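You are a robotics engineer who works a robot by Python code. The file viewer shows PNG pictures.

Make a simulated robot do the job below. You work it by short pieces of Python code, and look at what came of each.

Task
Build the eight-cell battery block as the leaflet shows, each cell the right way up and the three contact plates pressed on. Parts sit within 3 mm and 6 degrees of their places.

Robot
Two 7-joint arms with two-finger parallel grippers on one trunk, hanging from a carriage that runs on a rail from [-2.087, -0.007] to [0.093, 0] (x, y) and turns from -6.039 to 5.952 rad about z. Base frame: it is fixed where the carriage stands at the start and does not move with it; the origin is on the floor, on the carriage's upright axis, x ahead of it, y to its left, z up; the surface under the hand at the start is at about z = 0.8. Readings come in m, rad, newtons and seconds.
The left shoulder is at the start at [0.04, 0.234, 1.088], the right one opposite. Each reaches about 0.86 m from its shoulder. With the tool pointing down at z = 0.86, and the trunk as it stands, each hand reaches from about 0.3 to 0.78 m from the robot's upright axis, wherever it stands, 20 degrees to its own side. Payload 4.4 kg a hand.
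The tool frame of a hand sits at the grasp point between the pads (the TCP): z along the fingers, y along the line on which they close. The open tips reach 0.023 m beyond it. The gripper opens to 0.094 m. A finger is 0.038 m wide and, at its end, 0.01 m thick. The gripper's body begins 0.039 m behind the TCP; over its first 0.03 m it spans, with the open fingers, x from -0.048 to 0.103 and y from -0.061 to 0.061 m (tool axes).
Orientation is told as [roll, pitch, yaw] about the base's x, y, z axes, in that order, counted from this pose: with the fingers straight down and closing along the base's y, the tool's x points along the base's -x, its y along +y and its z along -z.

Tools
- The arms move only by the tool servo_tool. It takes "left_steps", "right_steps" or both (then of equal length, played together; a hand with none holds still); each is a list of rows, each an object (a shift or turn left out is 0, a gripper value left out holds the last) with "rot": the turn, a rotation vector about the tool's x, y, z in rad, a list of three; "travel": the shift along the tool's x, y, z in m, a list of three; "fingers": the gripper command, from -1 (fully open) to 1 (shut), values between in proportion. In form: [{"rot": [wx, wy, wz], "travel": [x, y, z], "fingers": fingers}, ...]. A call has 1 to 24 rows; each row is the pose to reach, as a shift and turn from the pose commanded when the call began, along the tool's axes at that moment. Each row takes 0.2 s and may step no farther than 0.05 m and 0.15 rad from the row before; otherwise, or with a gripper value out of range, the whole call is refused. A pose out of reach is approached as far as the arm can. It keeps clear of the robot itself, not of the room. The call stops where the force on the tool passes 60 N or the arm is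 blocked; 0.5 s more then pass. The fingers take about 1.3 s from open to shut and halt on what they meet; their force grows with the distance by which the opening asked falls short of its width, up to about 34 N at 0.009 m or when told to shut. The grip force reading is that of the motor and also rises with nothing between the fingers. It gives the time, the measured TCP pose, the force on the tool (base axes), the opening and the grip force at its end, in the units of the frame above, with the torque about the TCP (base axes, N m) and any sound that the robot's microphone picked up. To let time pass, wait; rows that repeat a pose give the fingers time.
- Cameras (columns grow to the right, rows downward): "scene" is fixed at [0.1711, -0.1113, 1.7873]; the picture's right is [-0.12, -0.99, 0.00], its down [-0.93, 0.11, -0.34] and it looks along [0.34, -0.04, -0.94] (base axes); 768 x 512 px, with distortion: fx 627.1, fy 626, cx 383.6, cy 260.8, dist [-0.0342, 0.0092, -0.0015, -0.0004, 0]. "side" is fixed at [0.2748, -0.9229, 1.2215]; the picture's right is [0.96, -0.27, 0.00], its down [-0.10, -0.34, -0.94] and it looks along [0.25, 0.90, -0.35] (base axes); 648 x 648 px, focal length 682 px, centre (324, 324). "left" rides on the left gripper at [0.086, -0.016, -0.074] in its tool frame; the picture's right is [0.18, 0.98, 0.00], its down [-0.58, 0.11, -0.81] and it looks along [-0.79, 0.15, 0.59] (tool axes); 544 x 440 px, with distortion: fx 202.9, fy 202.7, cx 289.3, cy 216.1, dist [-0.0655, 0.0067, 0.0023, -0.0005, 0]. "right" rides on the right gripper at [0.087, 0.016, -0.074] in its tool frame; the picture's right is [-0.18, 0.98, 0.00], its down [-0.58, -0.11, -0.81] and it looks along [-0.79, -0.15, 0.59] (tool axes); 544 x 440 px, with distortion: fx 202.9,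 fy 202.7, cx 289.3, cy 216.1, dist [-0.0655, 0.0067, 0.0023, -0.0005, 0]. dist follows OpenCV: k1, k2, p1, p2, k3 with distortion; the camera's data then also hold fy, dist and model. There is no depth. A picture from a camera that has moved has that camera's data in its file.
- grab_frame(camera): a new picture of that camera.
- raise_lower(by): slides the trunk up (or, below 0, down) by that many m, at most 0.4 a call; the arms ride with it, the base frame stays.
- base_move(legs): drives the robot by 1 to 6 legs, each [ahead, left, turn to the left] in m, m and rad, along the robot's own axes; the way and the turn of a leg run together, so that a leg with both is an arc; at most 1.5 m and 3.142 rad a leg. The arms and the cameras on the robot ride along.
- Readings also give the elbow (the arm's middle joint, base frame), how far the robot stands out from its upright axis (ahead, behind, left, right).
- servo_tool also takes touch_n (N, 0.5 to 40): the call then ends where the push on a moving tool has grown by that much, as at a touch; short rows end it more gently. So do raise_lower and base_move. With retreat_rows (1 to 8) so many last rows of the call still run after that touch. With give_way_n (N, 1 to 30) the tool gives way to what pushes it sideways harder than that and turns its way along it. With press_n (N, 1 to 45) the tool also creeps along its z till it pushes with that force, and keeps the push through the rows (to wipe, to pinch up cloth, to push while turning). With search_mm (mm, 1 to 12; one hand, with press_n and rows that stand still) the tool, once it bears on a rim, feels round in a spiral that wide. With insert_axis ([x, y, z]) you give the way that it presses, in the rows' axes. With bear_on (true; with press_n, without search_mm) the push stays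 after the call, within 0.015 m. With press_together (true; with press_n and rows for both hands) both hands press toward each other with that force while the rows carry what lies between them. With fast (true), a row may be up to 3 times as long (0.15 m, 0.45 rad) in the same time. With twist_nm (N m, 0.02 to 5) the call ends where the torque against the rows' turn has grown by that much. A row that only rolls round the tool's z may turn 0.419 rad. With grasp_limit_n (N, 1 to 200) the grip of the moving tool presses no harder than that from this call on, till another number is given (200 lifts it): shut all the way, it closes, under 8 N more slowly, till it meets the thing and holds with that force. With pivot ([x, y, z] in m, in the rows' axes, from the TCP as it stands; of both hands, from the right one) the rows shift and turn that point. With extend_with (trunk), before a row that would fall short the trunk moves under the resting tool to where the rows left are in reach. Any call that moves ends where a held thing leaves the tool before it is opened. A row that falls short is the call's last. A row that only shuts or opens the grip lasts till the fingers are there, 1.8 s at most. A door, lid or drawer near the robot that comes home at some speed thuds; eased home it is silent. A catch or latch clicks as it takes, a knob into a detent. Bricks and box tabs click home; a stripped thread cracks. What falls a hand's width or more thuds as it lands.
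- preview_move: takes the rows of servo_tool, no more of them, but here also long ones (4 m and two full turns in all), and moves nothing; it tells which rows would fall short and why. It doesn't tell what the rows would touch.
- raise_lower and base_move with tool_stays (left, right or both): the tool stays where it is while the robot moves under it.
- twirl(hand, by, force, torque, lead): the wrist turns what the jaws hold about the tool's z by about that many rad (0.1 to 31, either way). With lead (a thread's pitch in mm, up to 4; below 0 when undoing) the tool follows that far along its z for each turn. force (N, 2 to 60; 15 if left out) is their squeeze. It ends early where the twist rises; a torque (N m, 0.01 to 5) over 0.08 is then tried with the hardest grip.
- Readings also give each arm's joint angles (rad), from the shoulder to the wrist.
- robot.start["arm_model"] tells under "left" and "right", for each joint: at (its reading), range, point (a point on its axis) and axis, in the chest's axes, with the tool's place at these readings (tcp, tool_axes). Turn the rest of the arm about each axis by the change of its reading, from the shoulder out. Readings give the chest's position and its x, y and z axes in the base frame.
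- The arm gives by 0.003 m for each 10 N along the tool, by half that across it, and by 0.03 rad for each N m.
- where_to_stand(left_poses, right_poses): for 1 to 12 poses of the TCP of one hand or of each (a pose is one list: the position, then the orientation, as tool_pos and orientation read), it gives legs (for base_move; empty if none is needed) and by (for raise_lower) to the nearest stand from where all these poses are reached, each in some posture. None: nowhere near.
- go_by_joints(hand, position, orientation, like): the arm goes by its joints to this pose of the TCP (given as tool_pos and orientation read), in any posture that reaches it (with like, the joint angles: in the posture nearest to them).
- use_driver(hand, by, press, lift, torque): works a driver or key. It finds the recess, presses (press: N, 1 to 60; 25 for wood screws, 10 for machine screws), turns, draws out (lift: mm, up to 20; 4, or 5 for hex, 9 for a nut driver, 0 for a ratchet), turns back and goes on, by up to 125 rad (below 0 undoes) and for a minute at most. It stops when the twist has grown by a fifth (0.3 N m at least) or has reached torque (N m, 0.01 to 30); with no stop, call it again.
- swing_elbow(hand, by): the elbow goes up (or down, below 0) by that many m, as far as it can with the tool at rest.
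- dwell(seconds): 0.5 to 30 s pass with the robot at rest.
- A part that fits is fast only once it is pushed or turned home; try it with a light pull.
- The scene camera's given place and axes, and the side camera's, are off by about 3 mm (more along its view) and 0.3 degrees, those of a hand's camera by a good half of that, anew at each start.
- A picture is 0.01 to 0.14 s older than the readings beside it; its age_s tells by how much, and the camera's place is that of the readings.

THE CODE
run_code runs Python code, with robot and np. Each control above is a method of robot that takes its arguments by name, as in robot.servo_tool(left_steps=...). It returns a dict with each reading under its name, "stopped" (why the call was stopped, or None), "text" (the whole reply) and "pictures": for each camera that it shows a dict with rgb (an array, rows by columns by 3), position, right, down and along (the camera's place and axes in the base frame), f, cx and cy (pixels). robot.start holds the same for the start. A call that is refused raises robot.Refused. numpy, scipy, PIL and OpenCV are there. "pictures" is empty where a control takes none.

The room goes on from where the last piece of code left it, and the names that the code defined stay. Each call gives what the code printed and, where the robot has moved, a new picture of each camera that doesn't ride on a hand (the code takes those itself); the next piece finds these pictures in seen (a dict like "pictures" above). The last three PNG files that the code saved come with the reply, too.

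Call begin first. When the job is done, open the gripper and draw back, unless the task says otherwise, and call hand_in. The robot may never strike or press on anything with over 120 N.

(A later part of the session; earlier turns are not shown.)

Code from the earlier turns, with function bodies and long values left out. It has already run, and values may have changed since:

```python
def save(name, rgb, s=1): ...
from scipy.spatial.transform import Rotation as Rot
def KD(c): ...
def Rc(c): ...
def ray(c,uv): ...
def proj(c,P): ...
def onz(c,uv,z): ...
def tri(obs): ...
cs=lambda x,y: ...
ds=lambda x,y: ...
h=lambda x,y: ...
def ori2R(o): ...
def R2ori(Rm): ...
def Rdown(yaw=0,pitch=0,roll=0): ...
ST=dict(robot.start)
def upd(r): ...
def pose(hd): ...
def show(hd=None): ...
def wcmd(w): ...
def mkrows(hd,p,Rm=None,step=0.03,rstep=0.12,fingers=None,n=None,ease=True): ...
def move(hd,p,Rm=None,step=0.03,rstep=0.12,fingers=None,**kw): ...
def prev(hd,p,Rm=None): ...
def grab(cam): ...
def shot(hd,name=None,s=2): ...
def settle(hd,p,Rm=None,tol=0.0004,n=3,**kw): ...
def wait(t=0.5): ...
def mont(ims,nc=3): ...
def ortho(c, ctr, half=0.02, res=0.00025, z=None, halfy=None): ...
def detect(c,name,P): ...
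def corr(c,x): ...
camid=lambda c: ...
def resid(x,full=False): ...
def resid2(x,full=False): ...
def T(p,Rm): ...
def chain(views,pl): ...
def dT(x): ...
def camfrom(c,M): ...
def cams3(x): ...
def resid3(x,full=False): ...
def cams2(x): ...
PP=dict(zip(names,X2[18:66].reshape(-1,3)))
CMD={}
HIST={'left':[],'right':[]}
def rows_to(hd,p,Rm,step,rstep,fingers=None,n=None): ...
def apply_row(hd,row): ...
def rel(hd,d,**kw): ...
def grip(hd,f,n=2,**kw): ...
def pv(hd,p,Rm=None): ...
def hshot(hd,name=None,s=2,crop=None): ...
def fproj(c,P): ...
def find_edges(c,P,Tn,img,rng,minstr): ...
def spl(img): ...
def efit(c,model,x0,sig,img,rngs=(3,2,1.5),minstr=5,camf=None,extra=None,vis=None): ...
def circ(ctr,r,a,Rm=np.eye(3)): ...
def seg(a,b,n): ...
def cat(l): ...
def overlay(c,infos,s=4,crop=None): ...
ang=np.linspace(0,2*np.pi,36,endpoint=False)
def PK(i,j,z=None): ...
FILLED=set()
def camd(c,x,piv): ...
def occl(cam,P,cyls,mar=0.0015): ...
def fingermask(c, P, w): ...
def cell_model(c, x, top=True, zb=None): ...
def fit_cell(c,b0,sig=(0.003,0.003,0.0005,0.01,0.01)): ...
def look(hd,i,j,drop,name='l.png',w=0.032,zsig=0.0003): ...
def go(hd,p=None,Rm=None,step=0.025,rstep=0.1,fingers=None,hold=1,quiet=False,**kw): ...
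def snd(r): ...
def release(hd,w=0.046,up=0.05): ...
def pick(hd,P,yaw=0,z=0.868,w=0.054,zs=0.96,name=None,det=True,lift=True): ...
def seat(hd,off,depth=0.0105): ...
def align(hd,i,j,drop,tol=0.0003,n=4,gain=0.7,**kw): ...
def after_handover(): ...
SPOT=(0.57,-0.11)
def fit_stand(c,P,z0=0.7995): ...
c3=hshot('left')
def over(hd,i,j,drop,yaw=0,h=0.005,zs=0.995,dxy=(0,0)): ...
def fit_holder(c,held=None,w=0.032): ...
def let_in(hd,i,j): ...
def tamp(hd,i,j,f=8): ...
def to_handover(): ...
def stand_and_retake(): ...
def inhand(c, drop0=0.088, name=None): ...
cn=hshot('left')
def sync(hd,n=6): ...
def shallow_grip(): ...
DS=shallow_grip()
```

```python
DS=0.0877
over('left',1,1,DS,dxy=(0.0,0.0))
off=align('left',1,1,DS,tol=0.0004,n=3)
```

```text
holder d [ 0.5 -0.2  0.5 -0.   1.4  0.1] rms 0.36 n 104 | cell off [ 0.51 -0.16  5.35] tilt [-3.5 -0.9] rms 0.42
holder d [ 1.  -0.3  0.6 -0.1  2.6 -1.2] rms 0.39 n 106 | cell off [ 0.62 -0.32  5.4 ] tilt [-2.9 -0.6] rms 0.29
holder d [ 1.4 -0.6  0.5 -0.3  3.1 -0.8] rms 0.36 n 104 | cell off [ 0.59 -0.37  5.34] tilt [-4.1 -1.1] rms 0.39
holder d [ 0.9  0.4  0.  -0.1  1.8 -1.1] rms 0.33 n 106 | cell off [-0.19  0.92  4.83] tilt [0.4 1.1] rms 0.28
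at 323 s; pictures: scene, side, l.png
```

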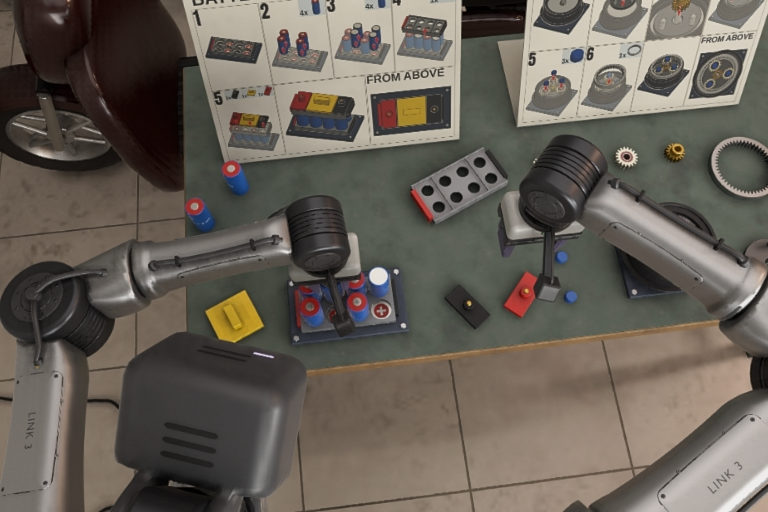

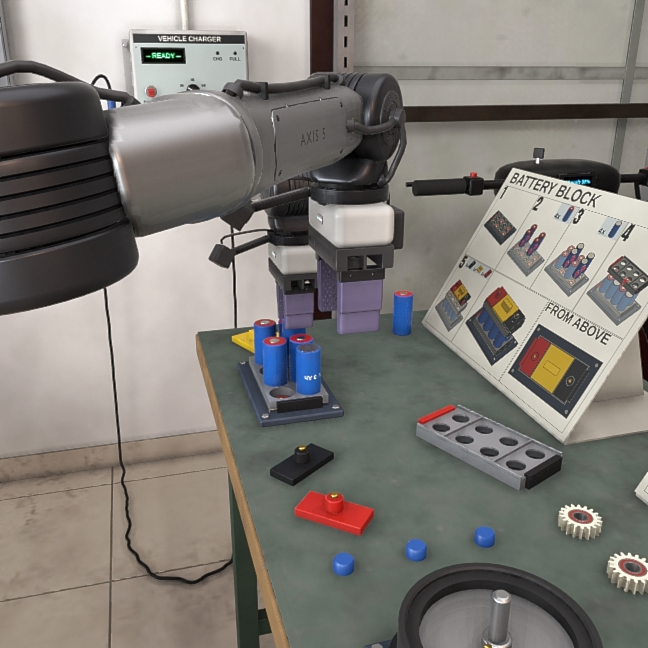

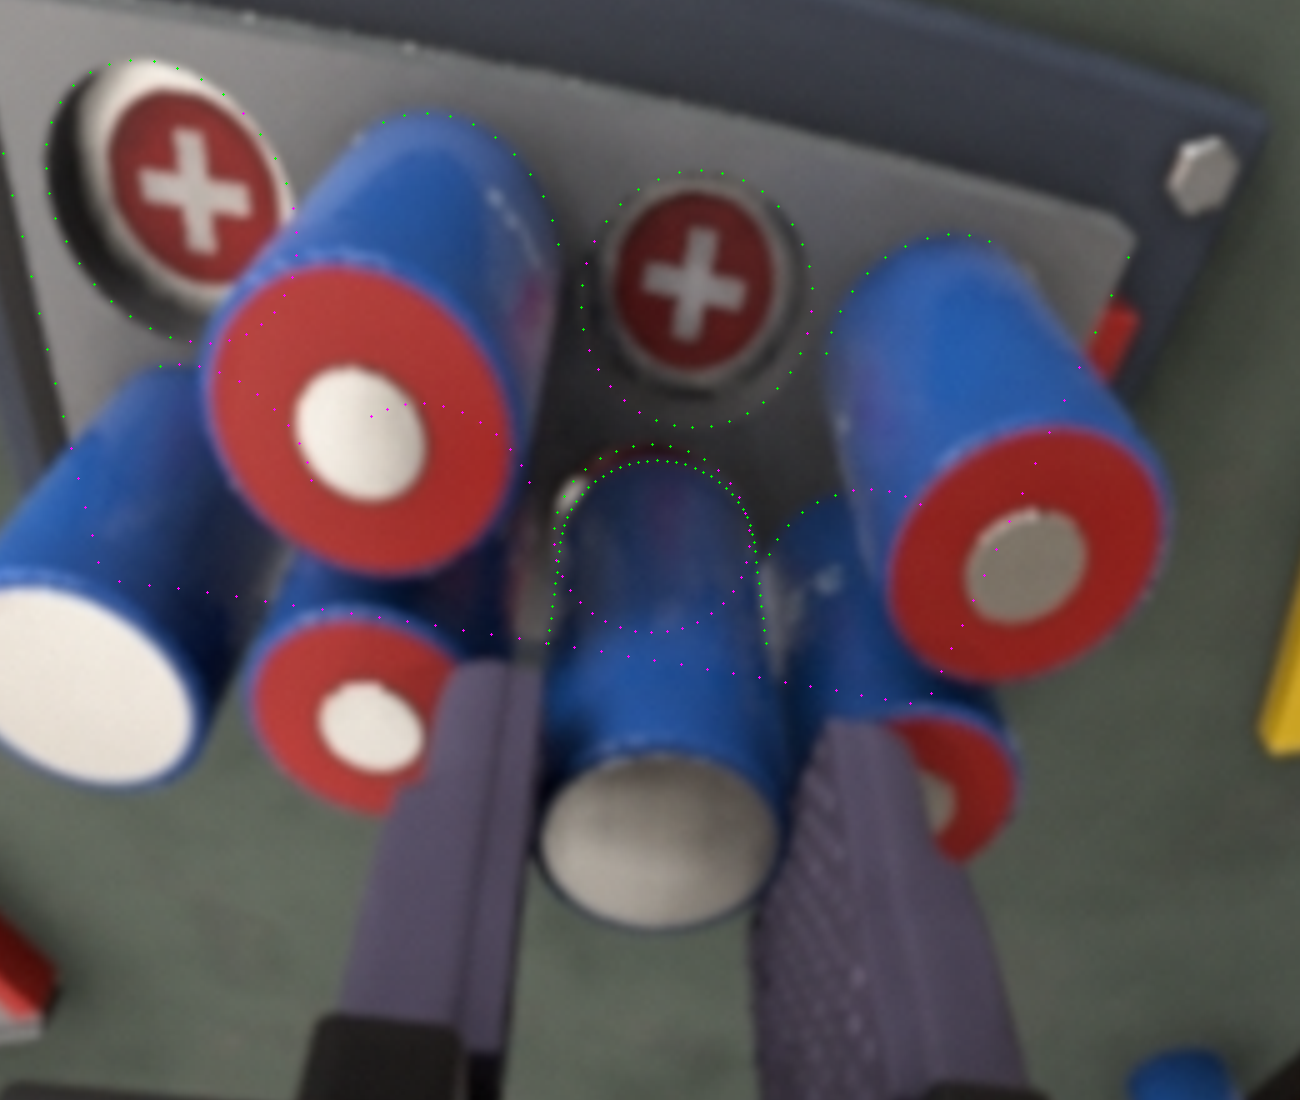

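```python
def enter(i,j,lim=0.0007):
    wait(0.5); off,x,c=look('left',i,j,DS)
    if np.linalg.norm(off[:2])>lim: return False
    z0=CMD['left'][0][2]
    r=rel('left',[0,0,-(off[2]+0.008)],step=0.001,touch_n=2.5); show('left'); print('in by',(z0-CMD['left'][0][2]-off[2])*1000)
    off,x,c=look('left',i,j,DS)
    return True
rel('left',[0.0001,-0.0005,-0.003],step=0.001,touch_n=2.5)
print(enter(1,1))
```

```text
holder d [ 1.  -0.6  0.4 -0.1  2.5 -2. ] rms 0.24 n 88 | cell off [-0.05 -0.63  2.32] tilt [-6.1 -1.4] rms 0.34
STOPPED: stopped in row 7 (left hand): the force on the tool changed by as much as was asked; the c
left p [ 0.4705 -0.0649  0.9081] o [ 0.06 -0.06 -0.11] F [0.5, -1.0, -0.2] T [0.01, -0.02, 0.0] w 0.0309 gf 34.3 q [ 1.41  0.14 -1.5   1.63  1.42 -1.63  1.48] el [0.412 0.257 1.056] stop stopped in row 7 (left hand): the force on the tool changed by as much as was asked; the commanded pose now lies on the row's line, as far along as the tool got t 326.7
in by 2.2765176344932136
holder d [ 1.5 -0.1 -0.4  0.2  1.9 -2.5] rms 0.24 n 92 | cell off [ 0.7   0.02 -3.01] tilt [-4.5 -1.3] rms 0.51
True
at 327 s; pictures: scene, side, l.png
```

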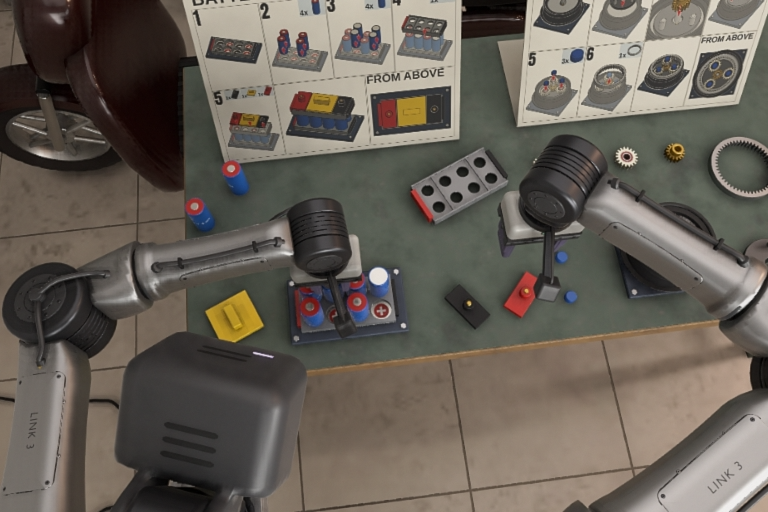

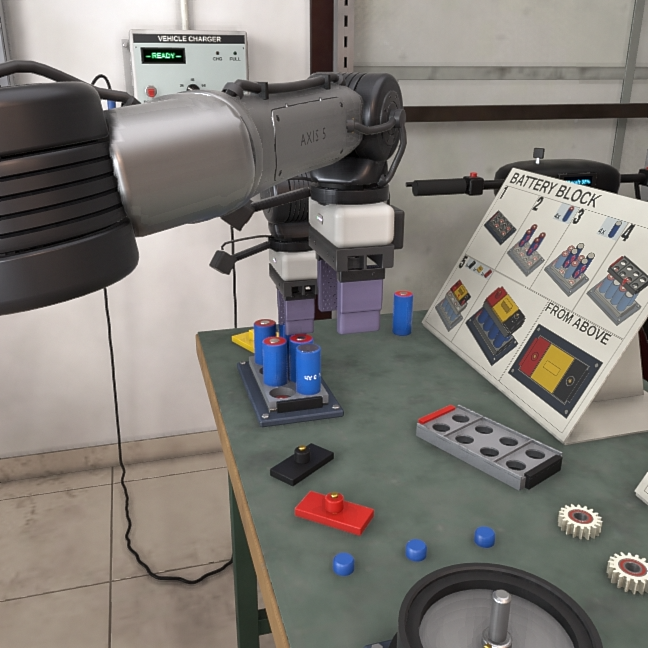

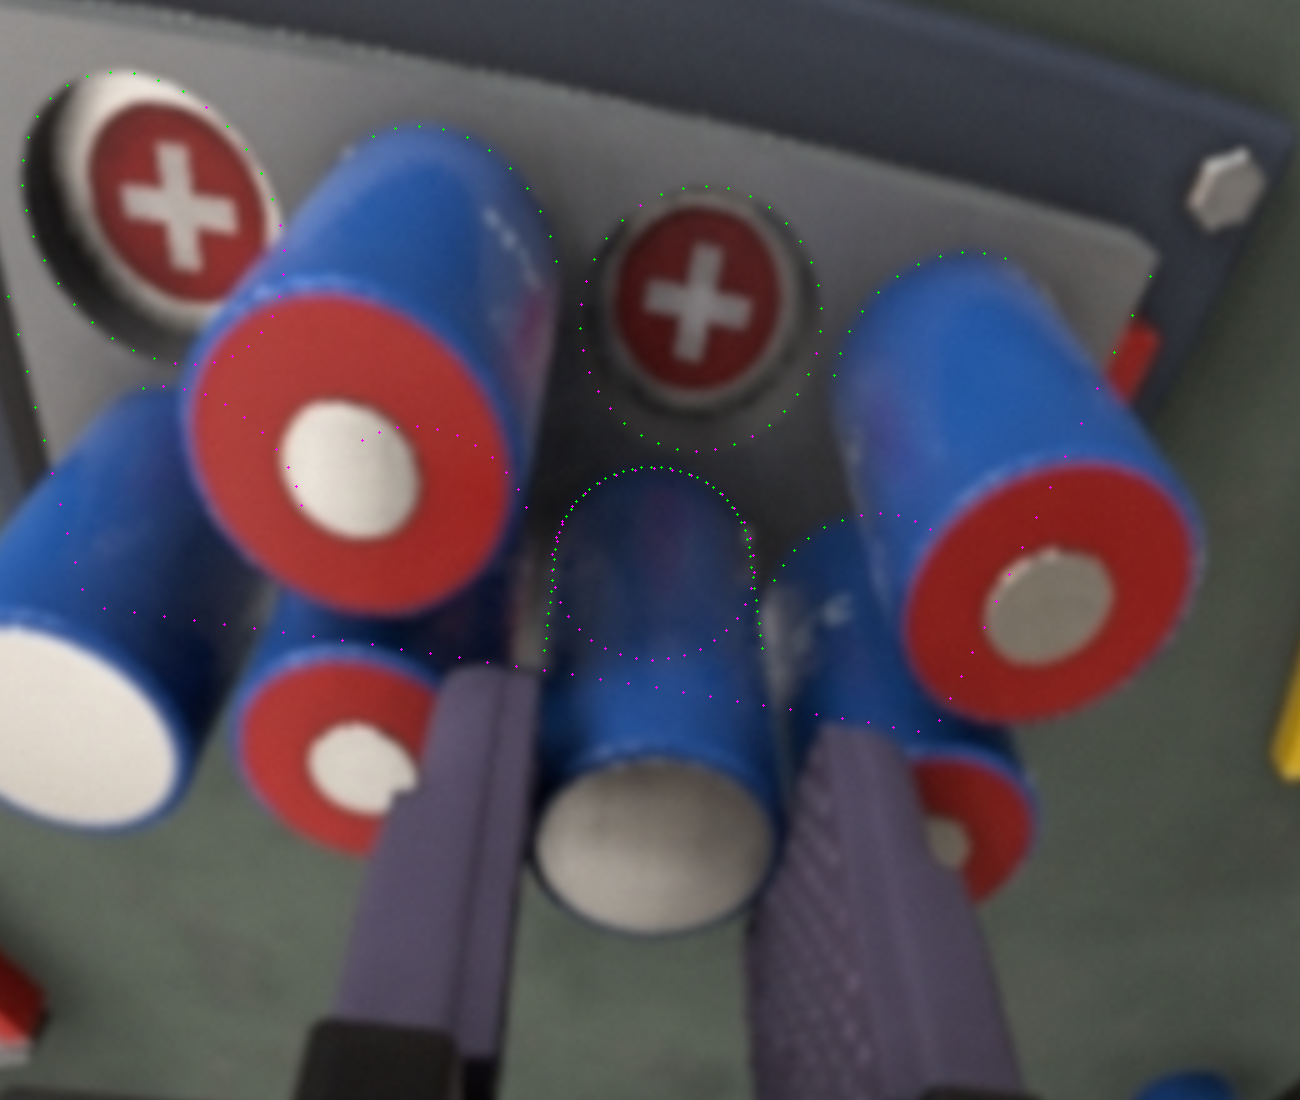

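```python
let_in('left',1,1)
z=tamp('left',1,1)
```

```text
left p [ 0.4716 -0.0658  0.9086] o [-0.06 -0.06 -0.11] F [0.0, 0.0, -0.5] T [0.0, -0.02, 0.02] w 0.0355 gf 0.0 q [ 1.41  0.14 -1.5   1.63  1.42 -1.63  1.48] el [0.411 0.256 1.057] stop None t 329.1
left p [ 0.4703 -0.0659  0.9073] o [-0.06 -0.06 -0.11] F [-0.4, -0.3, 0.8] T [0.01, 0.01, -0.05] w 0.0035 gf 0.0 q [ 1.41  0.14 -1.49  1.63  1.41 -1.63  1.48] el [0.408 0.255 1.052] stop stopped in row 15 (left hand): the force on the tool changed by as much as was asked; the commanded pose now lies on the row's line, as far along as the tool got t 335.6
top touched at 0.9073
at 338 s; pictures: scene, side, l.png
```

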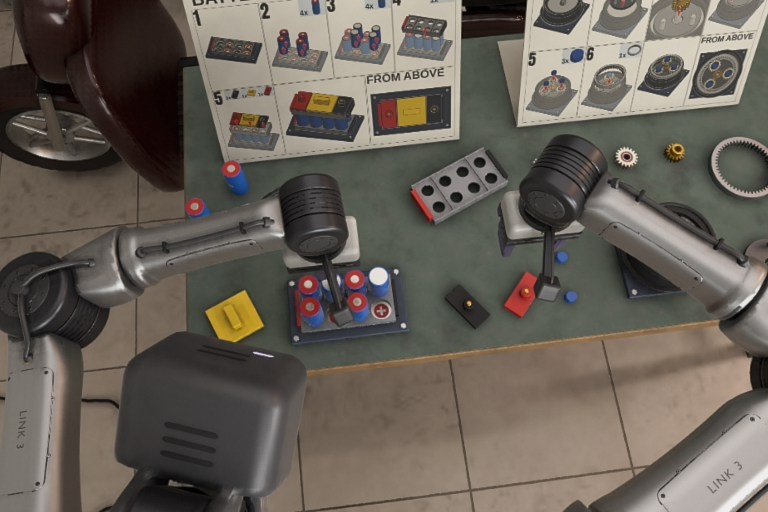

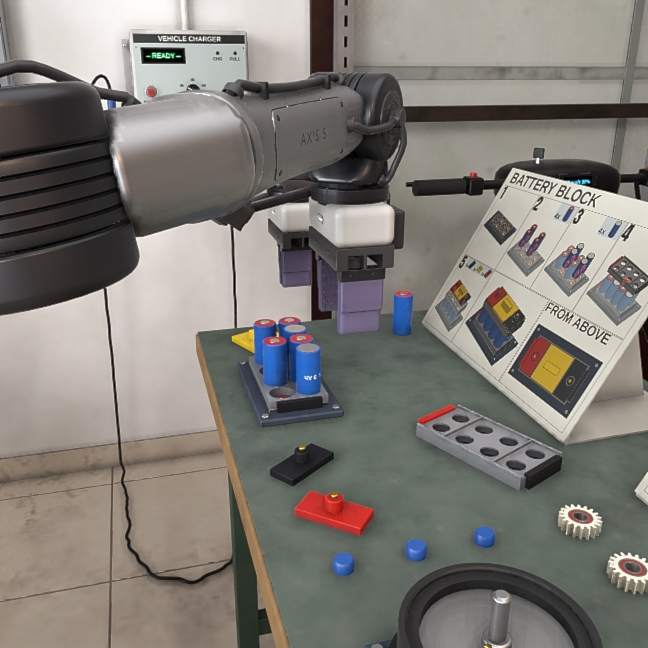

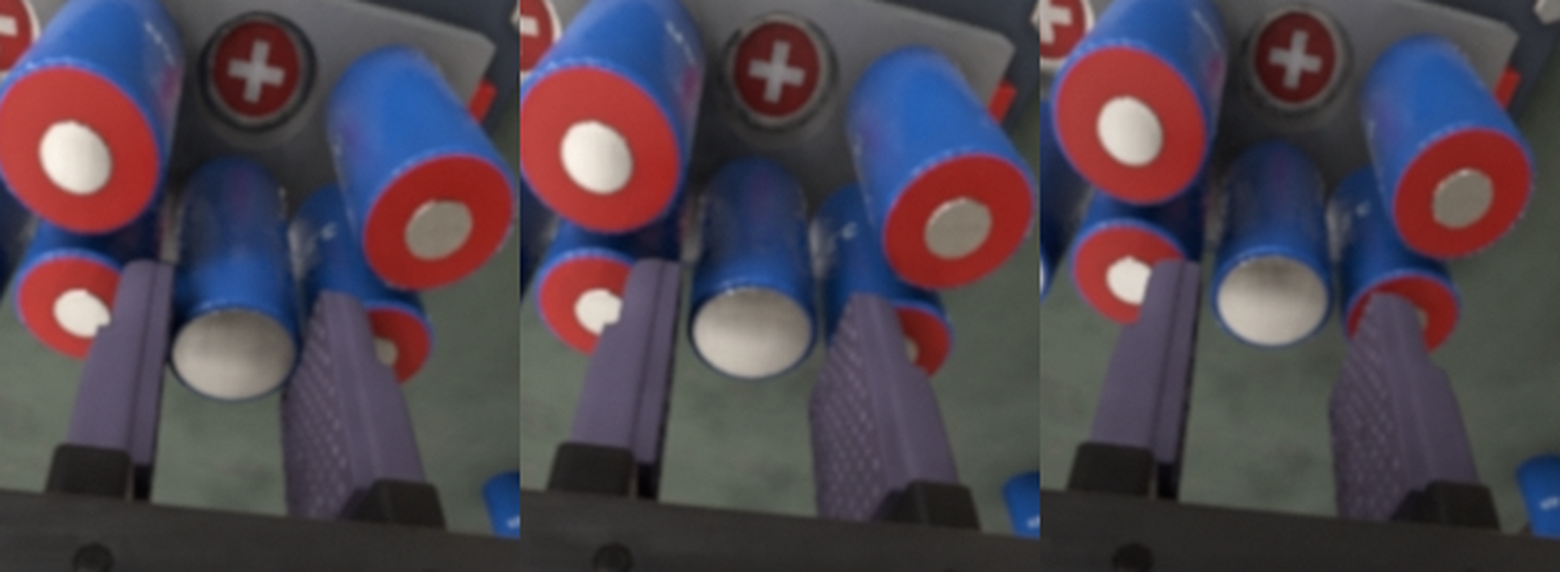

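```python
FILLED.add((1,1)); HIST['left'].clear()
pick('left',PP['H'],w=0.05)
sync('left',5)
to_handover()
```

```text
seen off [-0.8  1.6  0. ]
left p [0.6294 0.1439 0.8665] o [-0.06  0.   -0.17] F [0.7, -1.0, 0.1] T [0.01, 0.01, -0.01] w 0.0314 gf 34.1 q [ 1.36  0.43 -1.45  1.27  1.38 -1.54  0.83] el [0.385 0.362 1.043] stop None t 345.5
sync left [ 0.6 -0.4 -0.4 -1.   0.  -3. ]
left p [0.5011 0.0039 1.0606] o [-89.78   0.23   0.  ] F [-0.3, -0.1, -1.8] T [0.1, 0.04, -0.02] w 0.0314 gf 34.0 q [ 0.9   0.52 -0.81  1.86  2.01 -0.74  0.77] el [0.32  0.399 0.925] stop None t 363.5
right p [ 0.4972 -0.0634  1.0601] o [90.07 -0.17  0.06] F [0.4, 0.0, 1.3] T [0.02, -0.01, 0.02] w 0.0316 gf 34.3 q [ 1.06  0.77 -1.04  1.89  2.48 -0.62  0.43] el [ 0.298 -0.475  0.988] stop None t 363.5
at 364 s; pictures: scene, side, r.png
```

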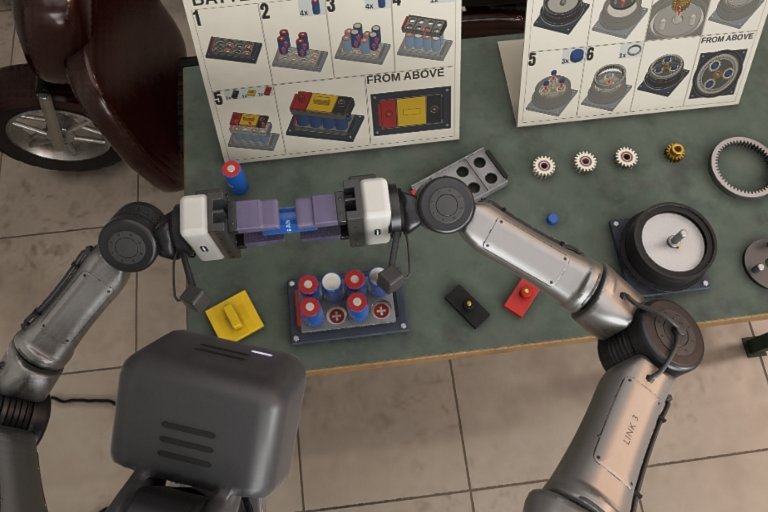

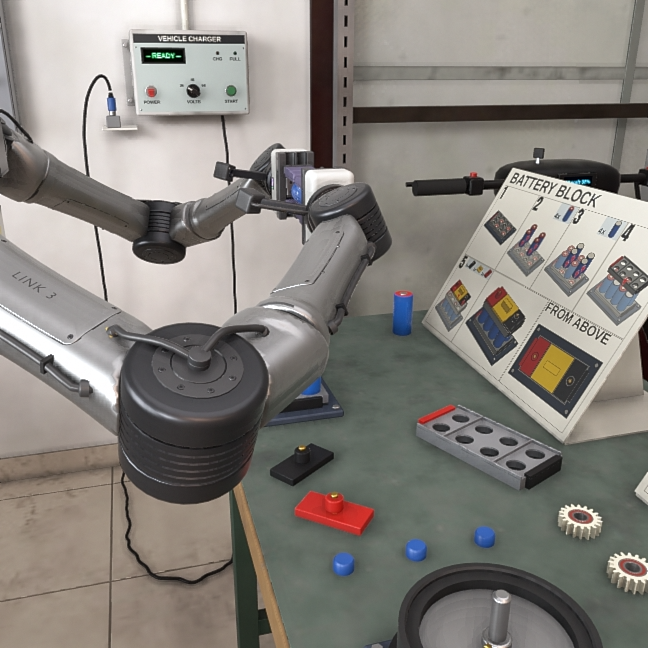

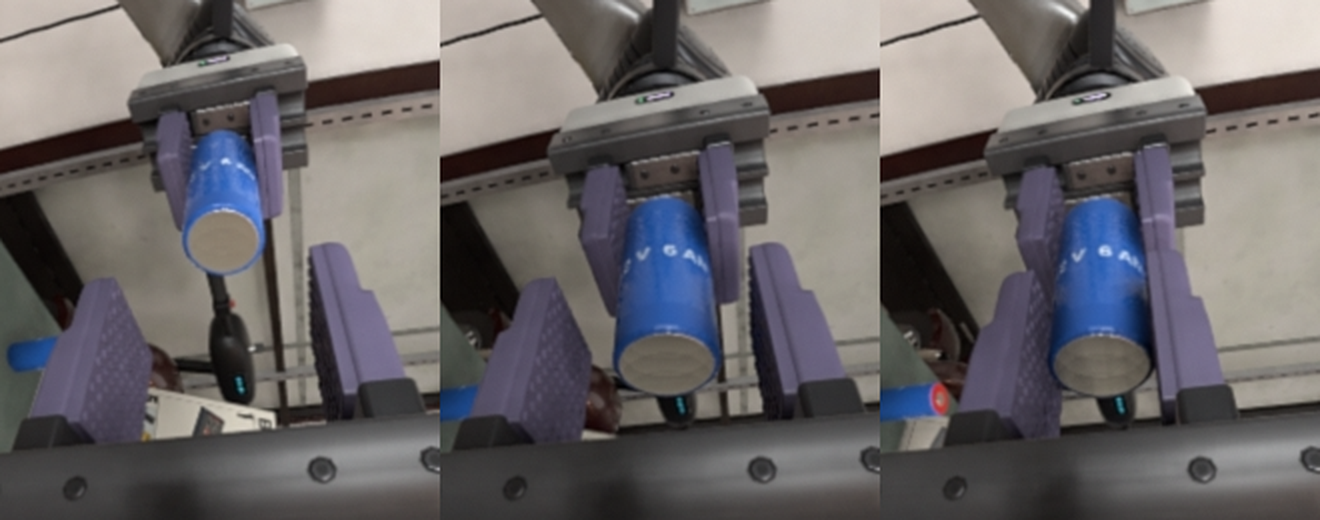

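```python
def stand_and_retake():
    after_handover()
    assert ST['stopped'] and CMD['right'][0][2]<0.876
    grip('right',wcmd(0.037),2); wait(0.5); grip('right',wcmd(0.054),2)
    rel('right',[0,0,0.05],step=0.0125); go('right',[*SPOT,0.99]); go('right',[0.46,-0.34,1.02])
    go('left',[SPOT[0],SPOT[1],0.97],Rdown(0),fingers=wcmd(0.046)); go('left',[SPOT[0],SPOT[1],0.903],step=0.02); wait()
    sync('left',3); go('left',[SPOT[0],SPOT[1],0.903],Rdown(0)); wait()
    c=hshot('left'); x,inf=fit_stand(c,[SPOT[0],SPOT[1]]); print(x,inf['rms']); assert inf['rms']<0.4
    go('left',[x[0]+0.0005,x[1],0.900]); r=go('left',[x[0]+0.0005,x[1],0.887],step=0.003,touch_n=3); assert not r['stopped']
    return shallow_grip()
DS=stand_and_retake(); print(DS)
assert 0.0865<DS<0.0895
over('left',0,1,DS,dxy=(-0.0005,0.0))
off=align('left',0,1,DS,tol=0.0006,n=2)
```

```text
left p [0.4999 0.0744 1.0615] o [-89.78   0.23   0.  ] F [0.6, -0.5, 0.6] T [-0.01, 0.0, 0.02] w 0.0534 gf 0.0 q [ 0.82  0.64 -0.69  1.89  2.15 -0.84  0.68] el [0.285 0.444 0.922] stop None t 366.6
right p [ 0.4986 -0.0619  1.058 ] o [89.9  -0.06  0.06] F [0.0, -0.4, 0.0] T [-0.06, 0.01, -0.02] w 0.0316 gf 33.8 q [ 1.05  0.77 -1.05  1.89  2.48 -0.63  0.43] el [ 0.3   -0.477  0.99 ] stop None t 366.6
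right p [ 0.5679 -0.1113  0.9792] o [ 0.06  0.   -0.06] F [-0.3, -0.2, -0.2] T [0.01, 0.01, -0.01] w 0.0316 gf 34.3 q [ 1.74  0.48 -1.76  1.56  1.73 -1.47  1.06] el [ 0.384 -0.378  1.171] stop None t 374.9
STOPPED: stopped in row 10 (right hand): the force on the tool changed by as much as was asked; the
right p [ 0.5676 -0.1114  0.8702] o [ 0.06  0.   -0.06] F [-0.8, 0.1, 0.2] T [-0.01, -0.01, -0.01] w 0.0316 gf 34.7 q [ 1.57  0.46 -1.82  1.52  1.58 -1.32  1.07] el [ 0.39  -0.373  1.112] stop stopped in row 10 (right hand): the force on the tool changed by as much as was asked; the commanded pose now lies on the row's line, as far along as the tool got t 379.4
sync left [ 0.9 -0.8  0.5 -2.3 -1.7  3.3]
[ 0.5719 -0.1109  0.7996] 0.18486055425720585
in hand [ -0.4   0.  -91.4] 0.20417454615545053
in hand [  0.6  -0.2 -88.2] 0.22132050836430003
in hand [ -0.5  -0.  -89.3] 0.18200986438021674
left p [ 0.5732 -0.1105  0.8864] o [-0.17 -0.17  0.23] F [-0.1, 0.0, 0.3] T [0.0, 0.0, -0.05] w 0.0313 gf 34.5 q [ 1.39 -0.09 -1.49  1.04  1.37 -1.56  1.13] el [0.405 0.17  1.057] stop None t 401.6
held [ -0.6   0.1 -89.1] 0.18051842162108564
0.0879940734354152
holder d [ 1.1  0.5  0.6 -4.4  0.6  1.8] rms 0.26 n 82 | cell off [-0.49  0.67  5.54] tilt [ 1.4 -1.2] rms 0.18
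holder d [ 0.7 -0.2  1.  -1.5  0.8  2.4] rms 0.24 n 82 | cell off [-0.52 -0.62  6.05] tilt [-1.2 -1.4] rms 0.26
holder d [ 0.3 -0.4  1.  -3.4  0.4  2.2] rms 0.22 n 83 | cell off [-0.59 -0.41  6.1 ] tilt [-1.4 -1.5] rms 0.23
at 414 s; pictures: scene, side, a.png, l.png
```

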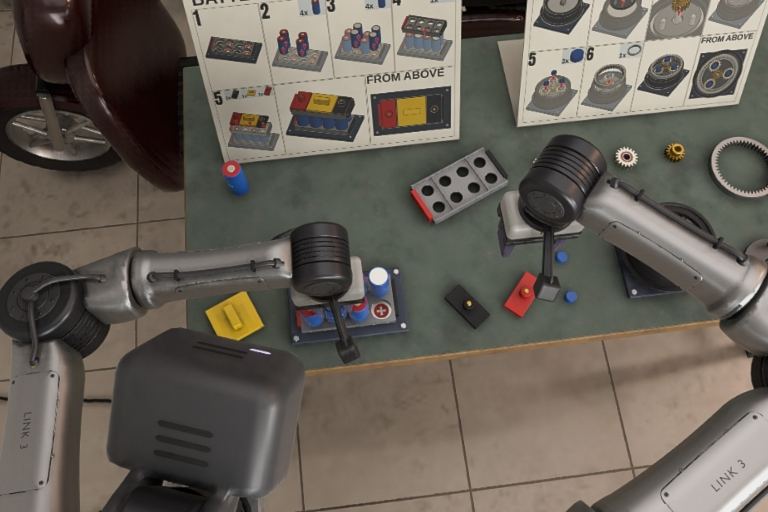

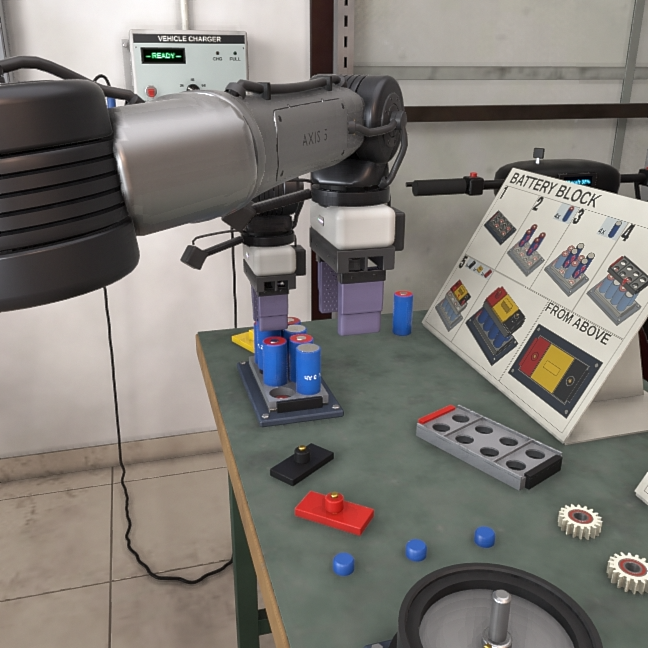

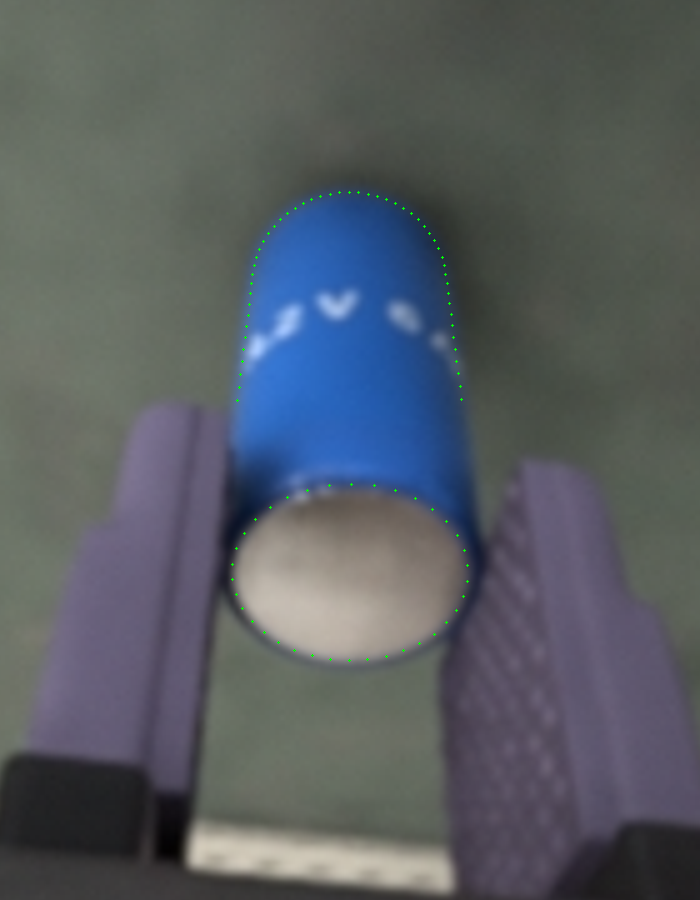

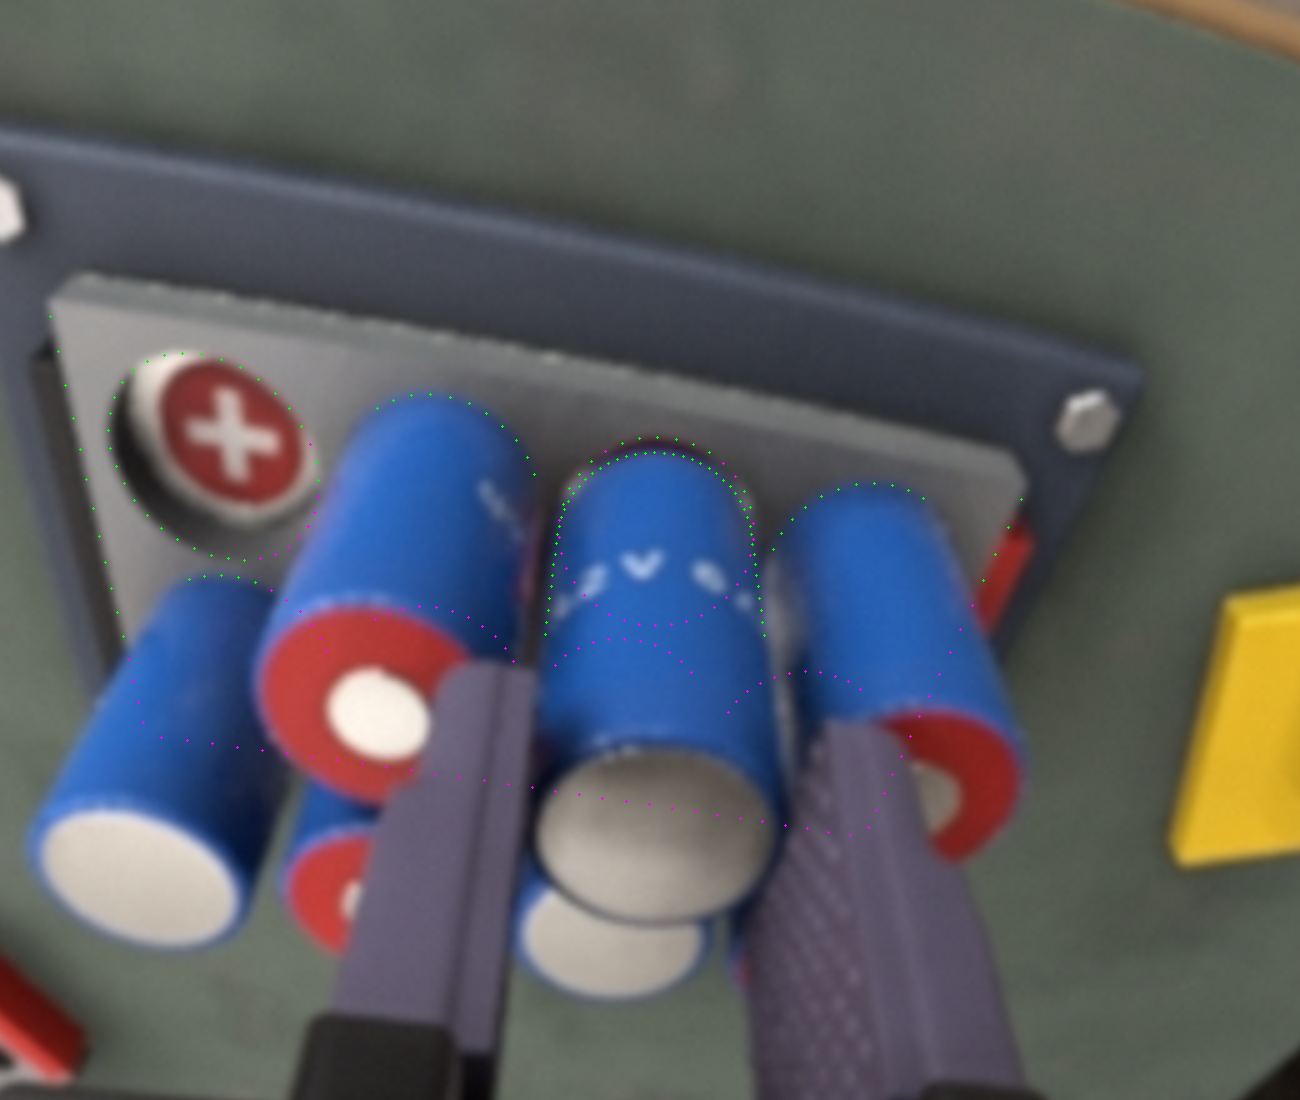

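```python
rel('left',[0.0003,0.0001,-0.004],step=0.001,touch_n=2.5)
print(enter(0,1))
```

```text
holder d [ 0.4  0.1  0.9 -4.3  0.4  2.4] rms 0.28 n 84 | cell off [-0.07  0.33  1.98] tilt [ 1.3 -0.8] rms 0.16
STOPPED: stopped in row 9 (left hand): the force on the tool changed by as much as was asked; the c
left p [ 0.4373 -0.0665  0.9069] o [-0.11 -0.06  0.23] F [0.5, -0.4, 0.3] T [0.07, 0.01, 0.01] w 0.0313 gf 33.7 q [ 1.39  0.15 -1.52  1.74  1.4  -1.62  1.58] el [0.408 0.259 1.058] stop stopped in row 9 (left hand): the force on the tool changed by as much as was asked; the commanded pose now lies on the row's line, as far along as the tool got t 418.1
in by 3.1157237649996894
holder d [ 1.  -0.3  0.4 -4.   1.1  0.8] rms 0.18 n 83 | cell off [ 1.14 -0.05 -3.57] tilt [-1.3 -0.9] rms 0.18
True
at 418 s; pictures: scene, side, l.png
```

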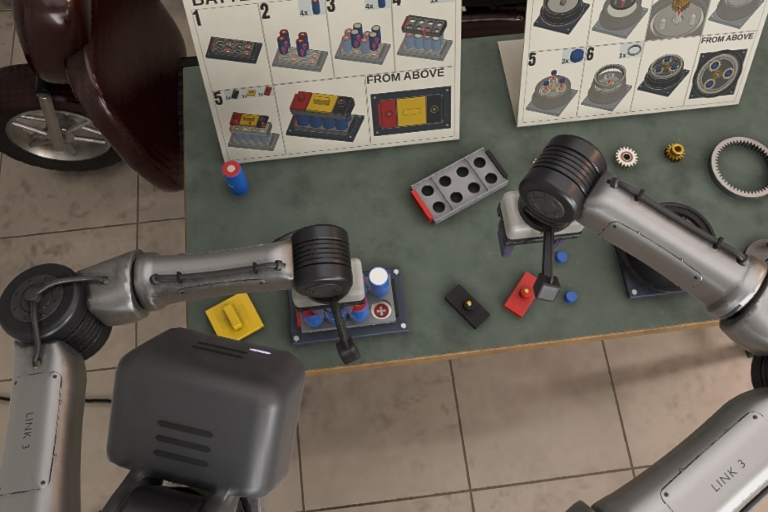

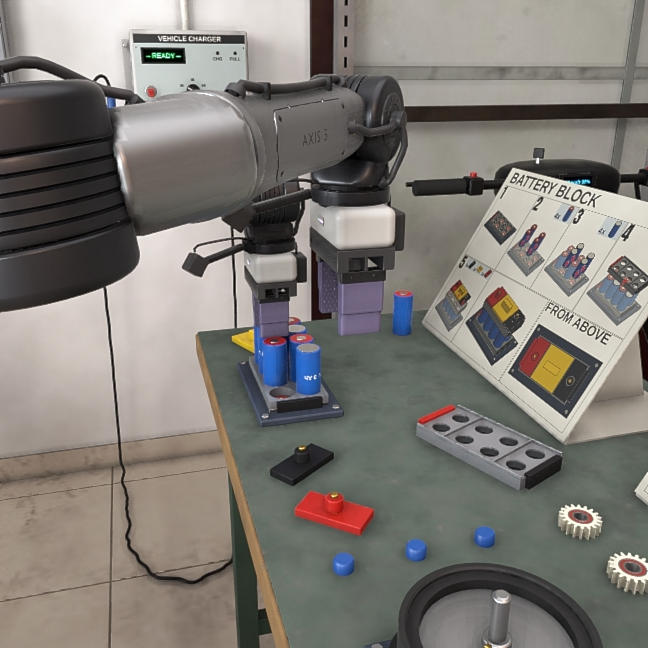

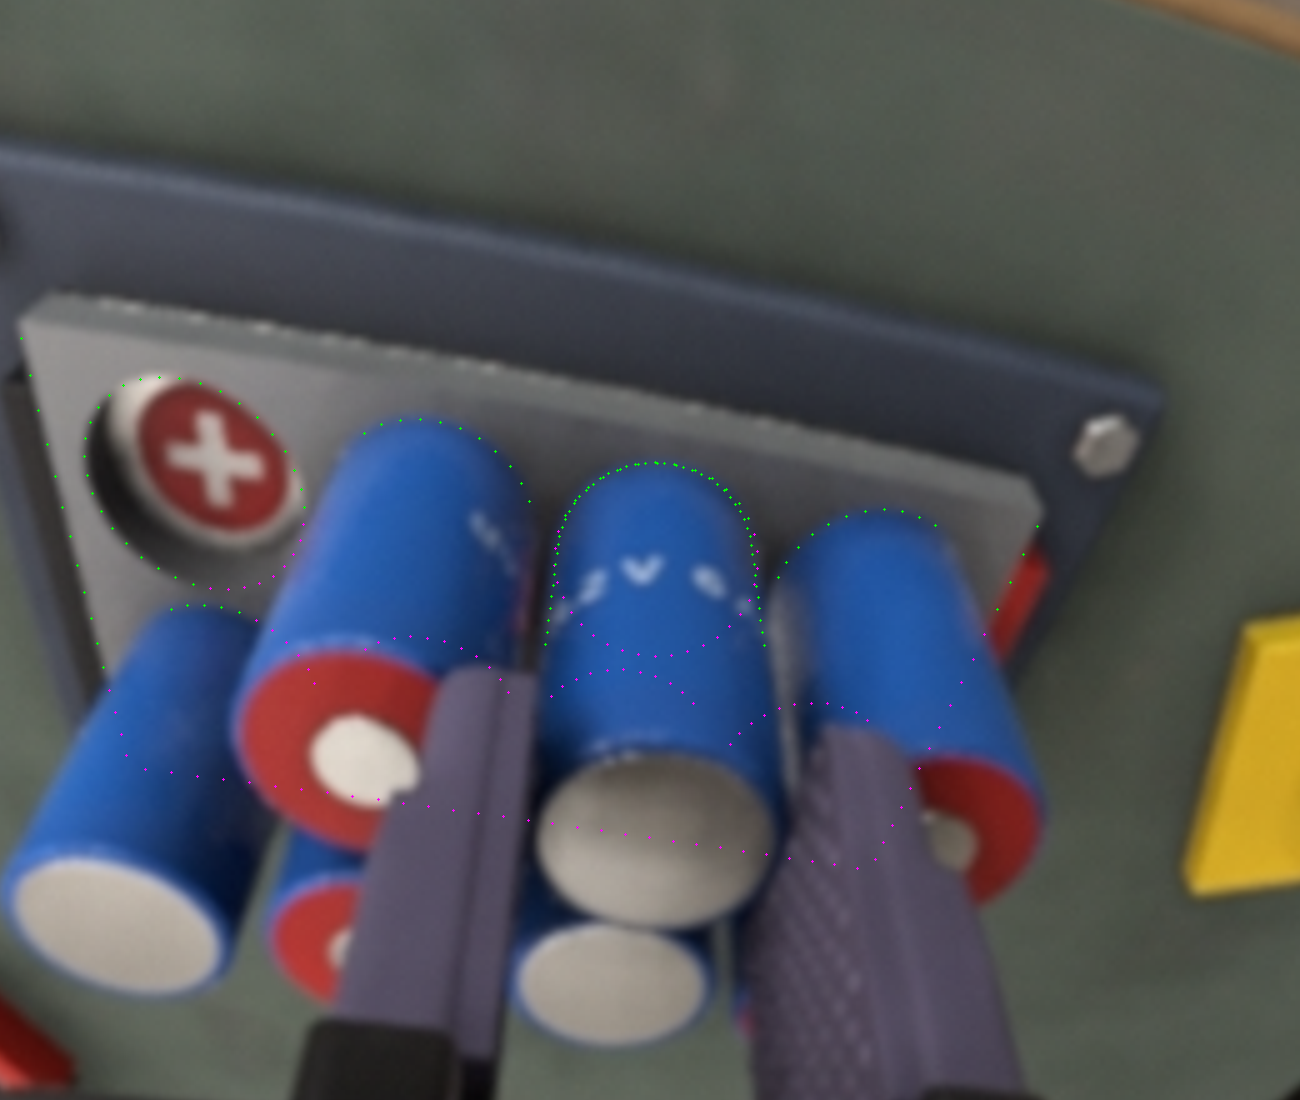

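```python
let_in('left',0,1)
z=tamp('left',0,1); assert z<0.909
FILLED.add((0,1)); HIST['left'].clear()
print(pv('left',[PP['G'][0],PP['G'][1],0.96],Rdown(0)))
pick('left',PP['G'],w=0.054)
sync('left',5)
to_handover()
```

```text
left p [ 0.4369 -0.0638  0.9085] o [-0.11 -0.06  0.23] F [1.2, -0.9, 0.4] T [-0.04, -0.03, -0.02] w 0.0362 gf 0.0 q [ 1.39  0.16 -1.52  1.74  1.4  -1.62  1.58] el [0.408 0.261 1.059] stop None t 420.5
left p [ 0.4364 -0.0666  0.9079] o [-0.11 -0.06  0.23] F [-0.1, -0.1, 0.3] T [0.0, 0.03, 0.01] w 0.0042 gf 0.1 q [ 1.39  0.15 -1.52  1.74  1.4  -1.63  1.59] el [0.408 0.261 1.058] stop stopped in row 15 (left hand): the force on the tool changed by as much as was asked; the commanded pose now lies on the row's line, as far along as the tool got t 426.7
top touched at 0.9079
every row is in reach
seen off [-0.4 -0.5  0. ]
left p [0.6901 0.0818 0.8674] o [-0.06  0.06  0.17] F [0.0, -0.1, 0.1] T [0.01, -0.01, -0.03] w 0.0312 gf 34.1 q [ 1.4   0.12 -1.47  0.75  1.4  -1.5   0.63] el [0.41  0.246 1.058] stop None t 437.3
sync left [-0.1  0.2 -0.  -2.2  0.  -1.2]
left p [0.5007 0.0047 1.0585] o [-89.84  -0.11  -0.06] F [0.8, -0.3, -3.2] T [0.13, 0.04, 0.0] w 0.0312 gf 33.4 q [ 0.82  0.46 -0.71  1.86  1.92 -0.82  0.8 ] el [0.308 0.379 0.904] stop None t 456.4
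right p [ 0.4992 -0.0642  1.0574] o [90.01  0.06  0.11] F [0.2, 0.1, 1.9] T [0.1, -0.04, 0.03] w 0.0312 gf 34.2 q [ 1.02  0.76 -1.02  1.89  2.46 -0.64  0.44] el [ 0.296 -0.472  0.988] stop None t 456.4
at 456 s; pictures: scene, side, l.png, r.png
```

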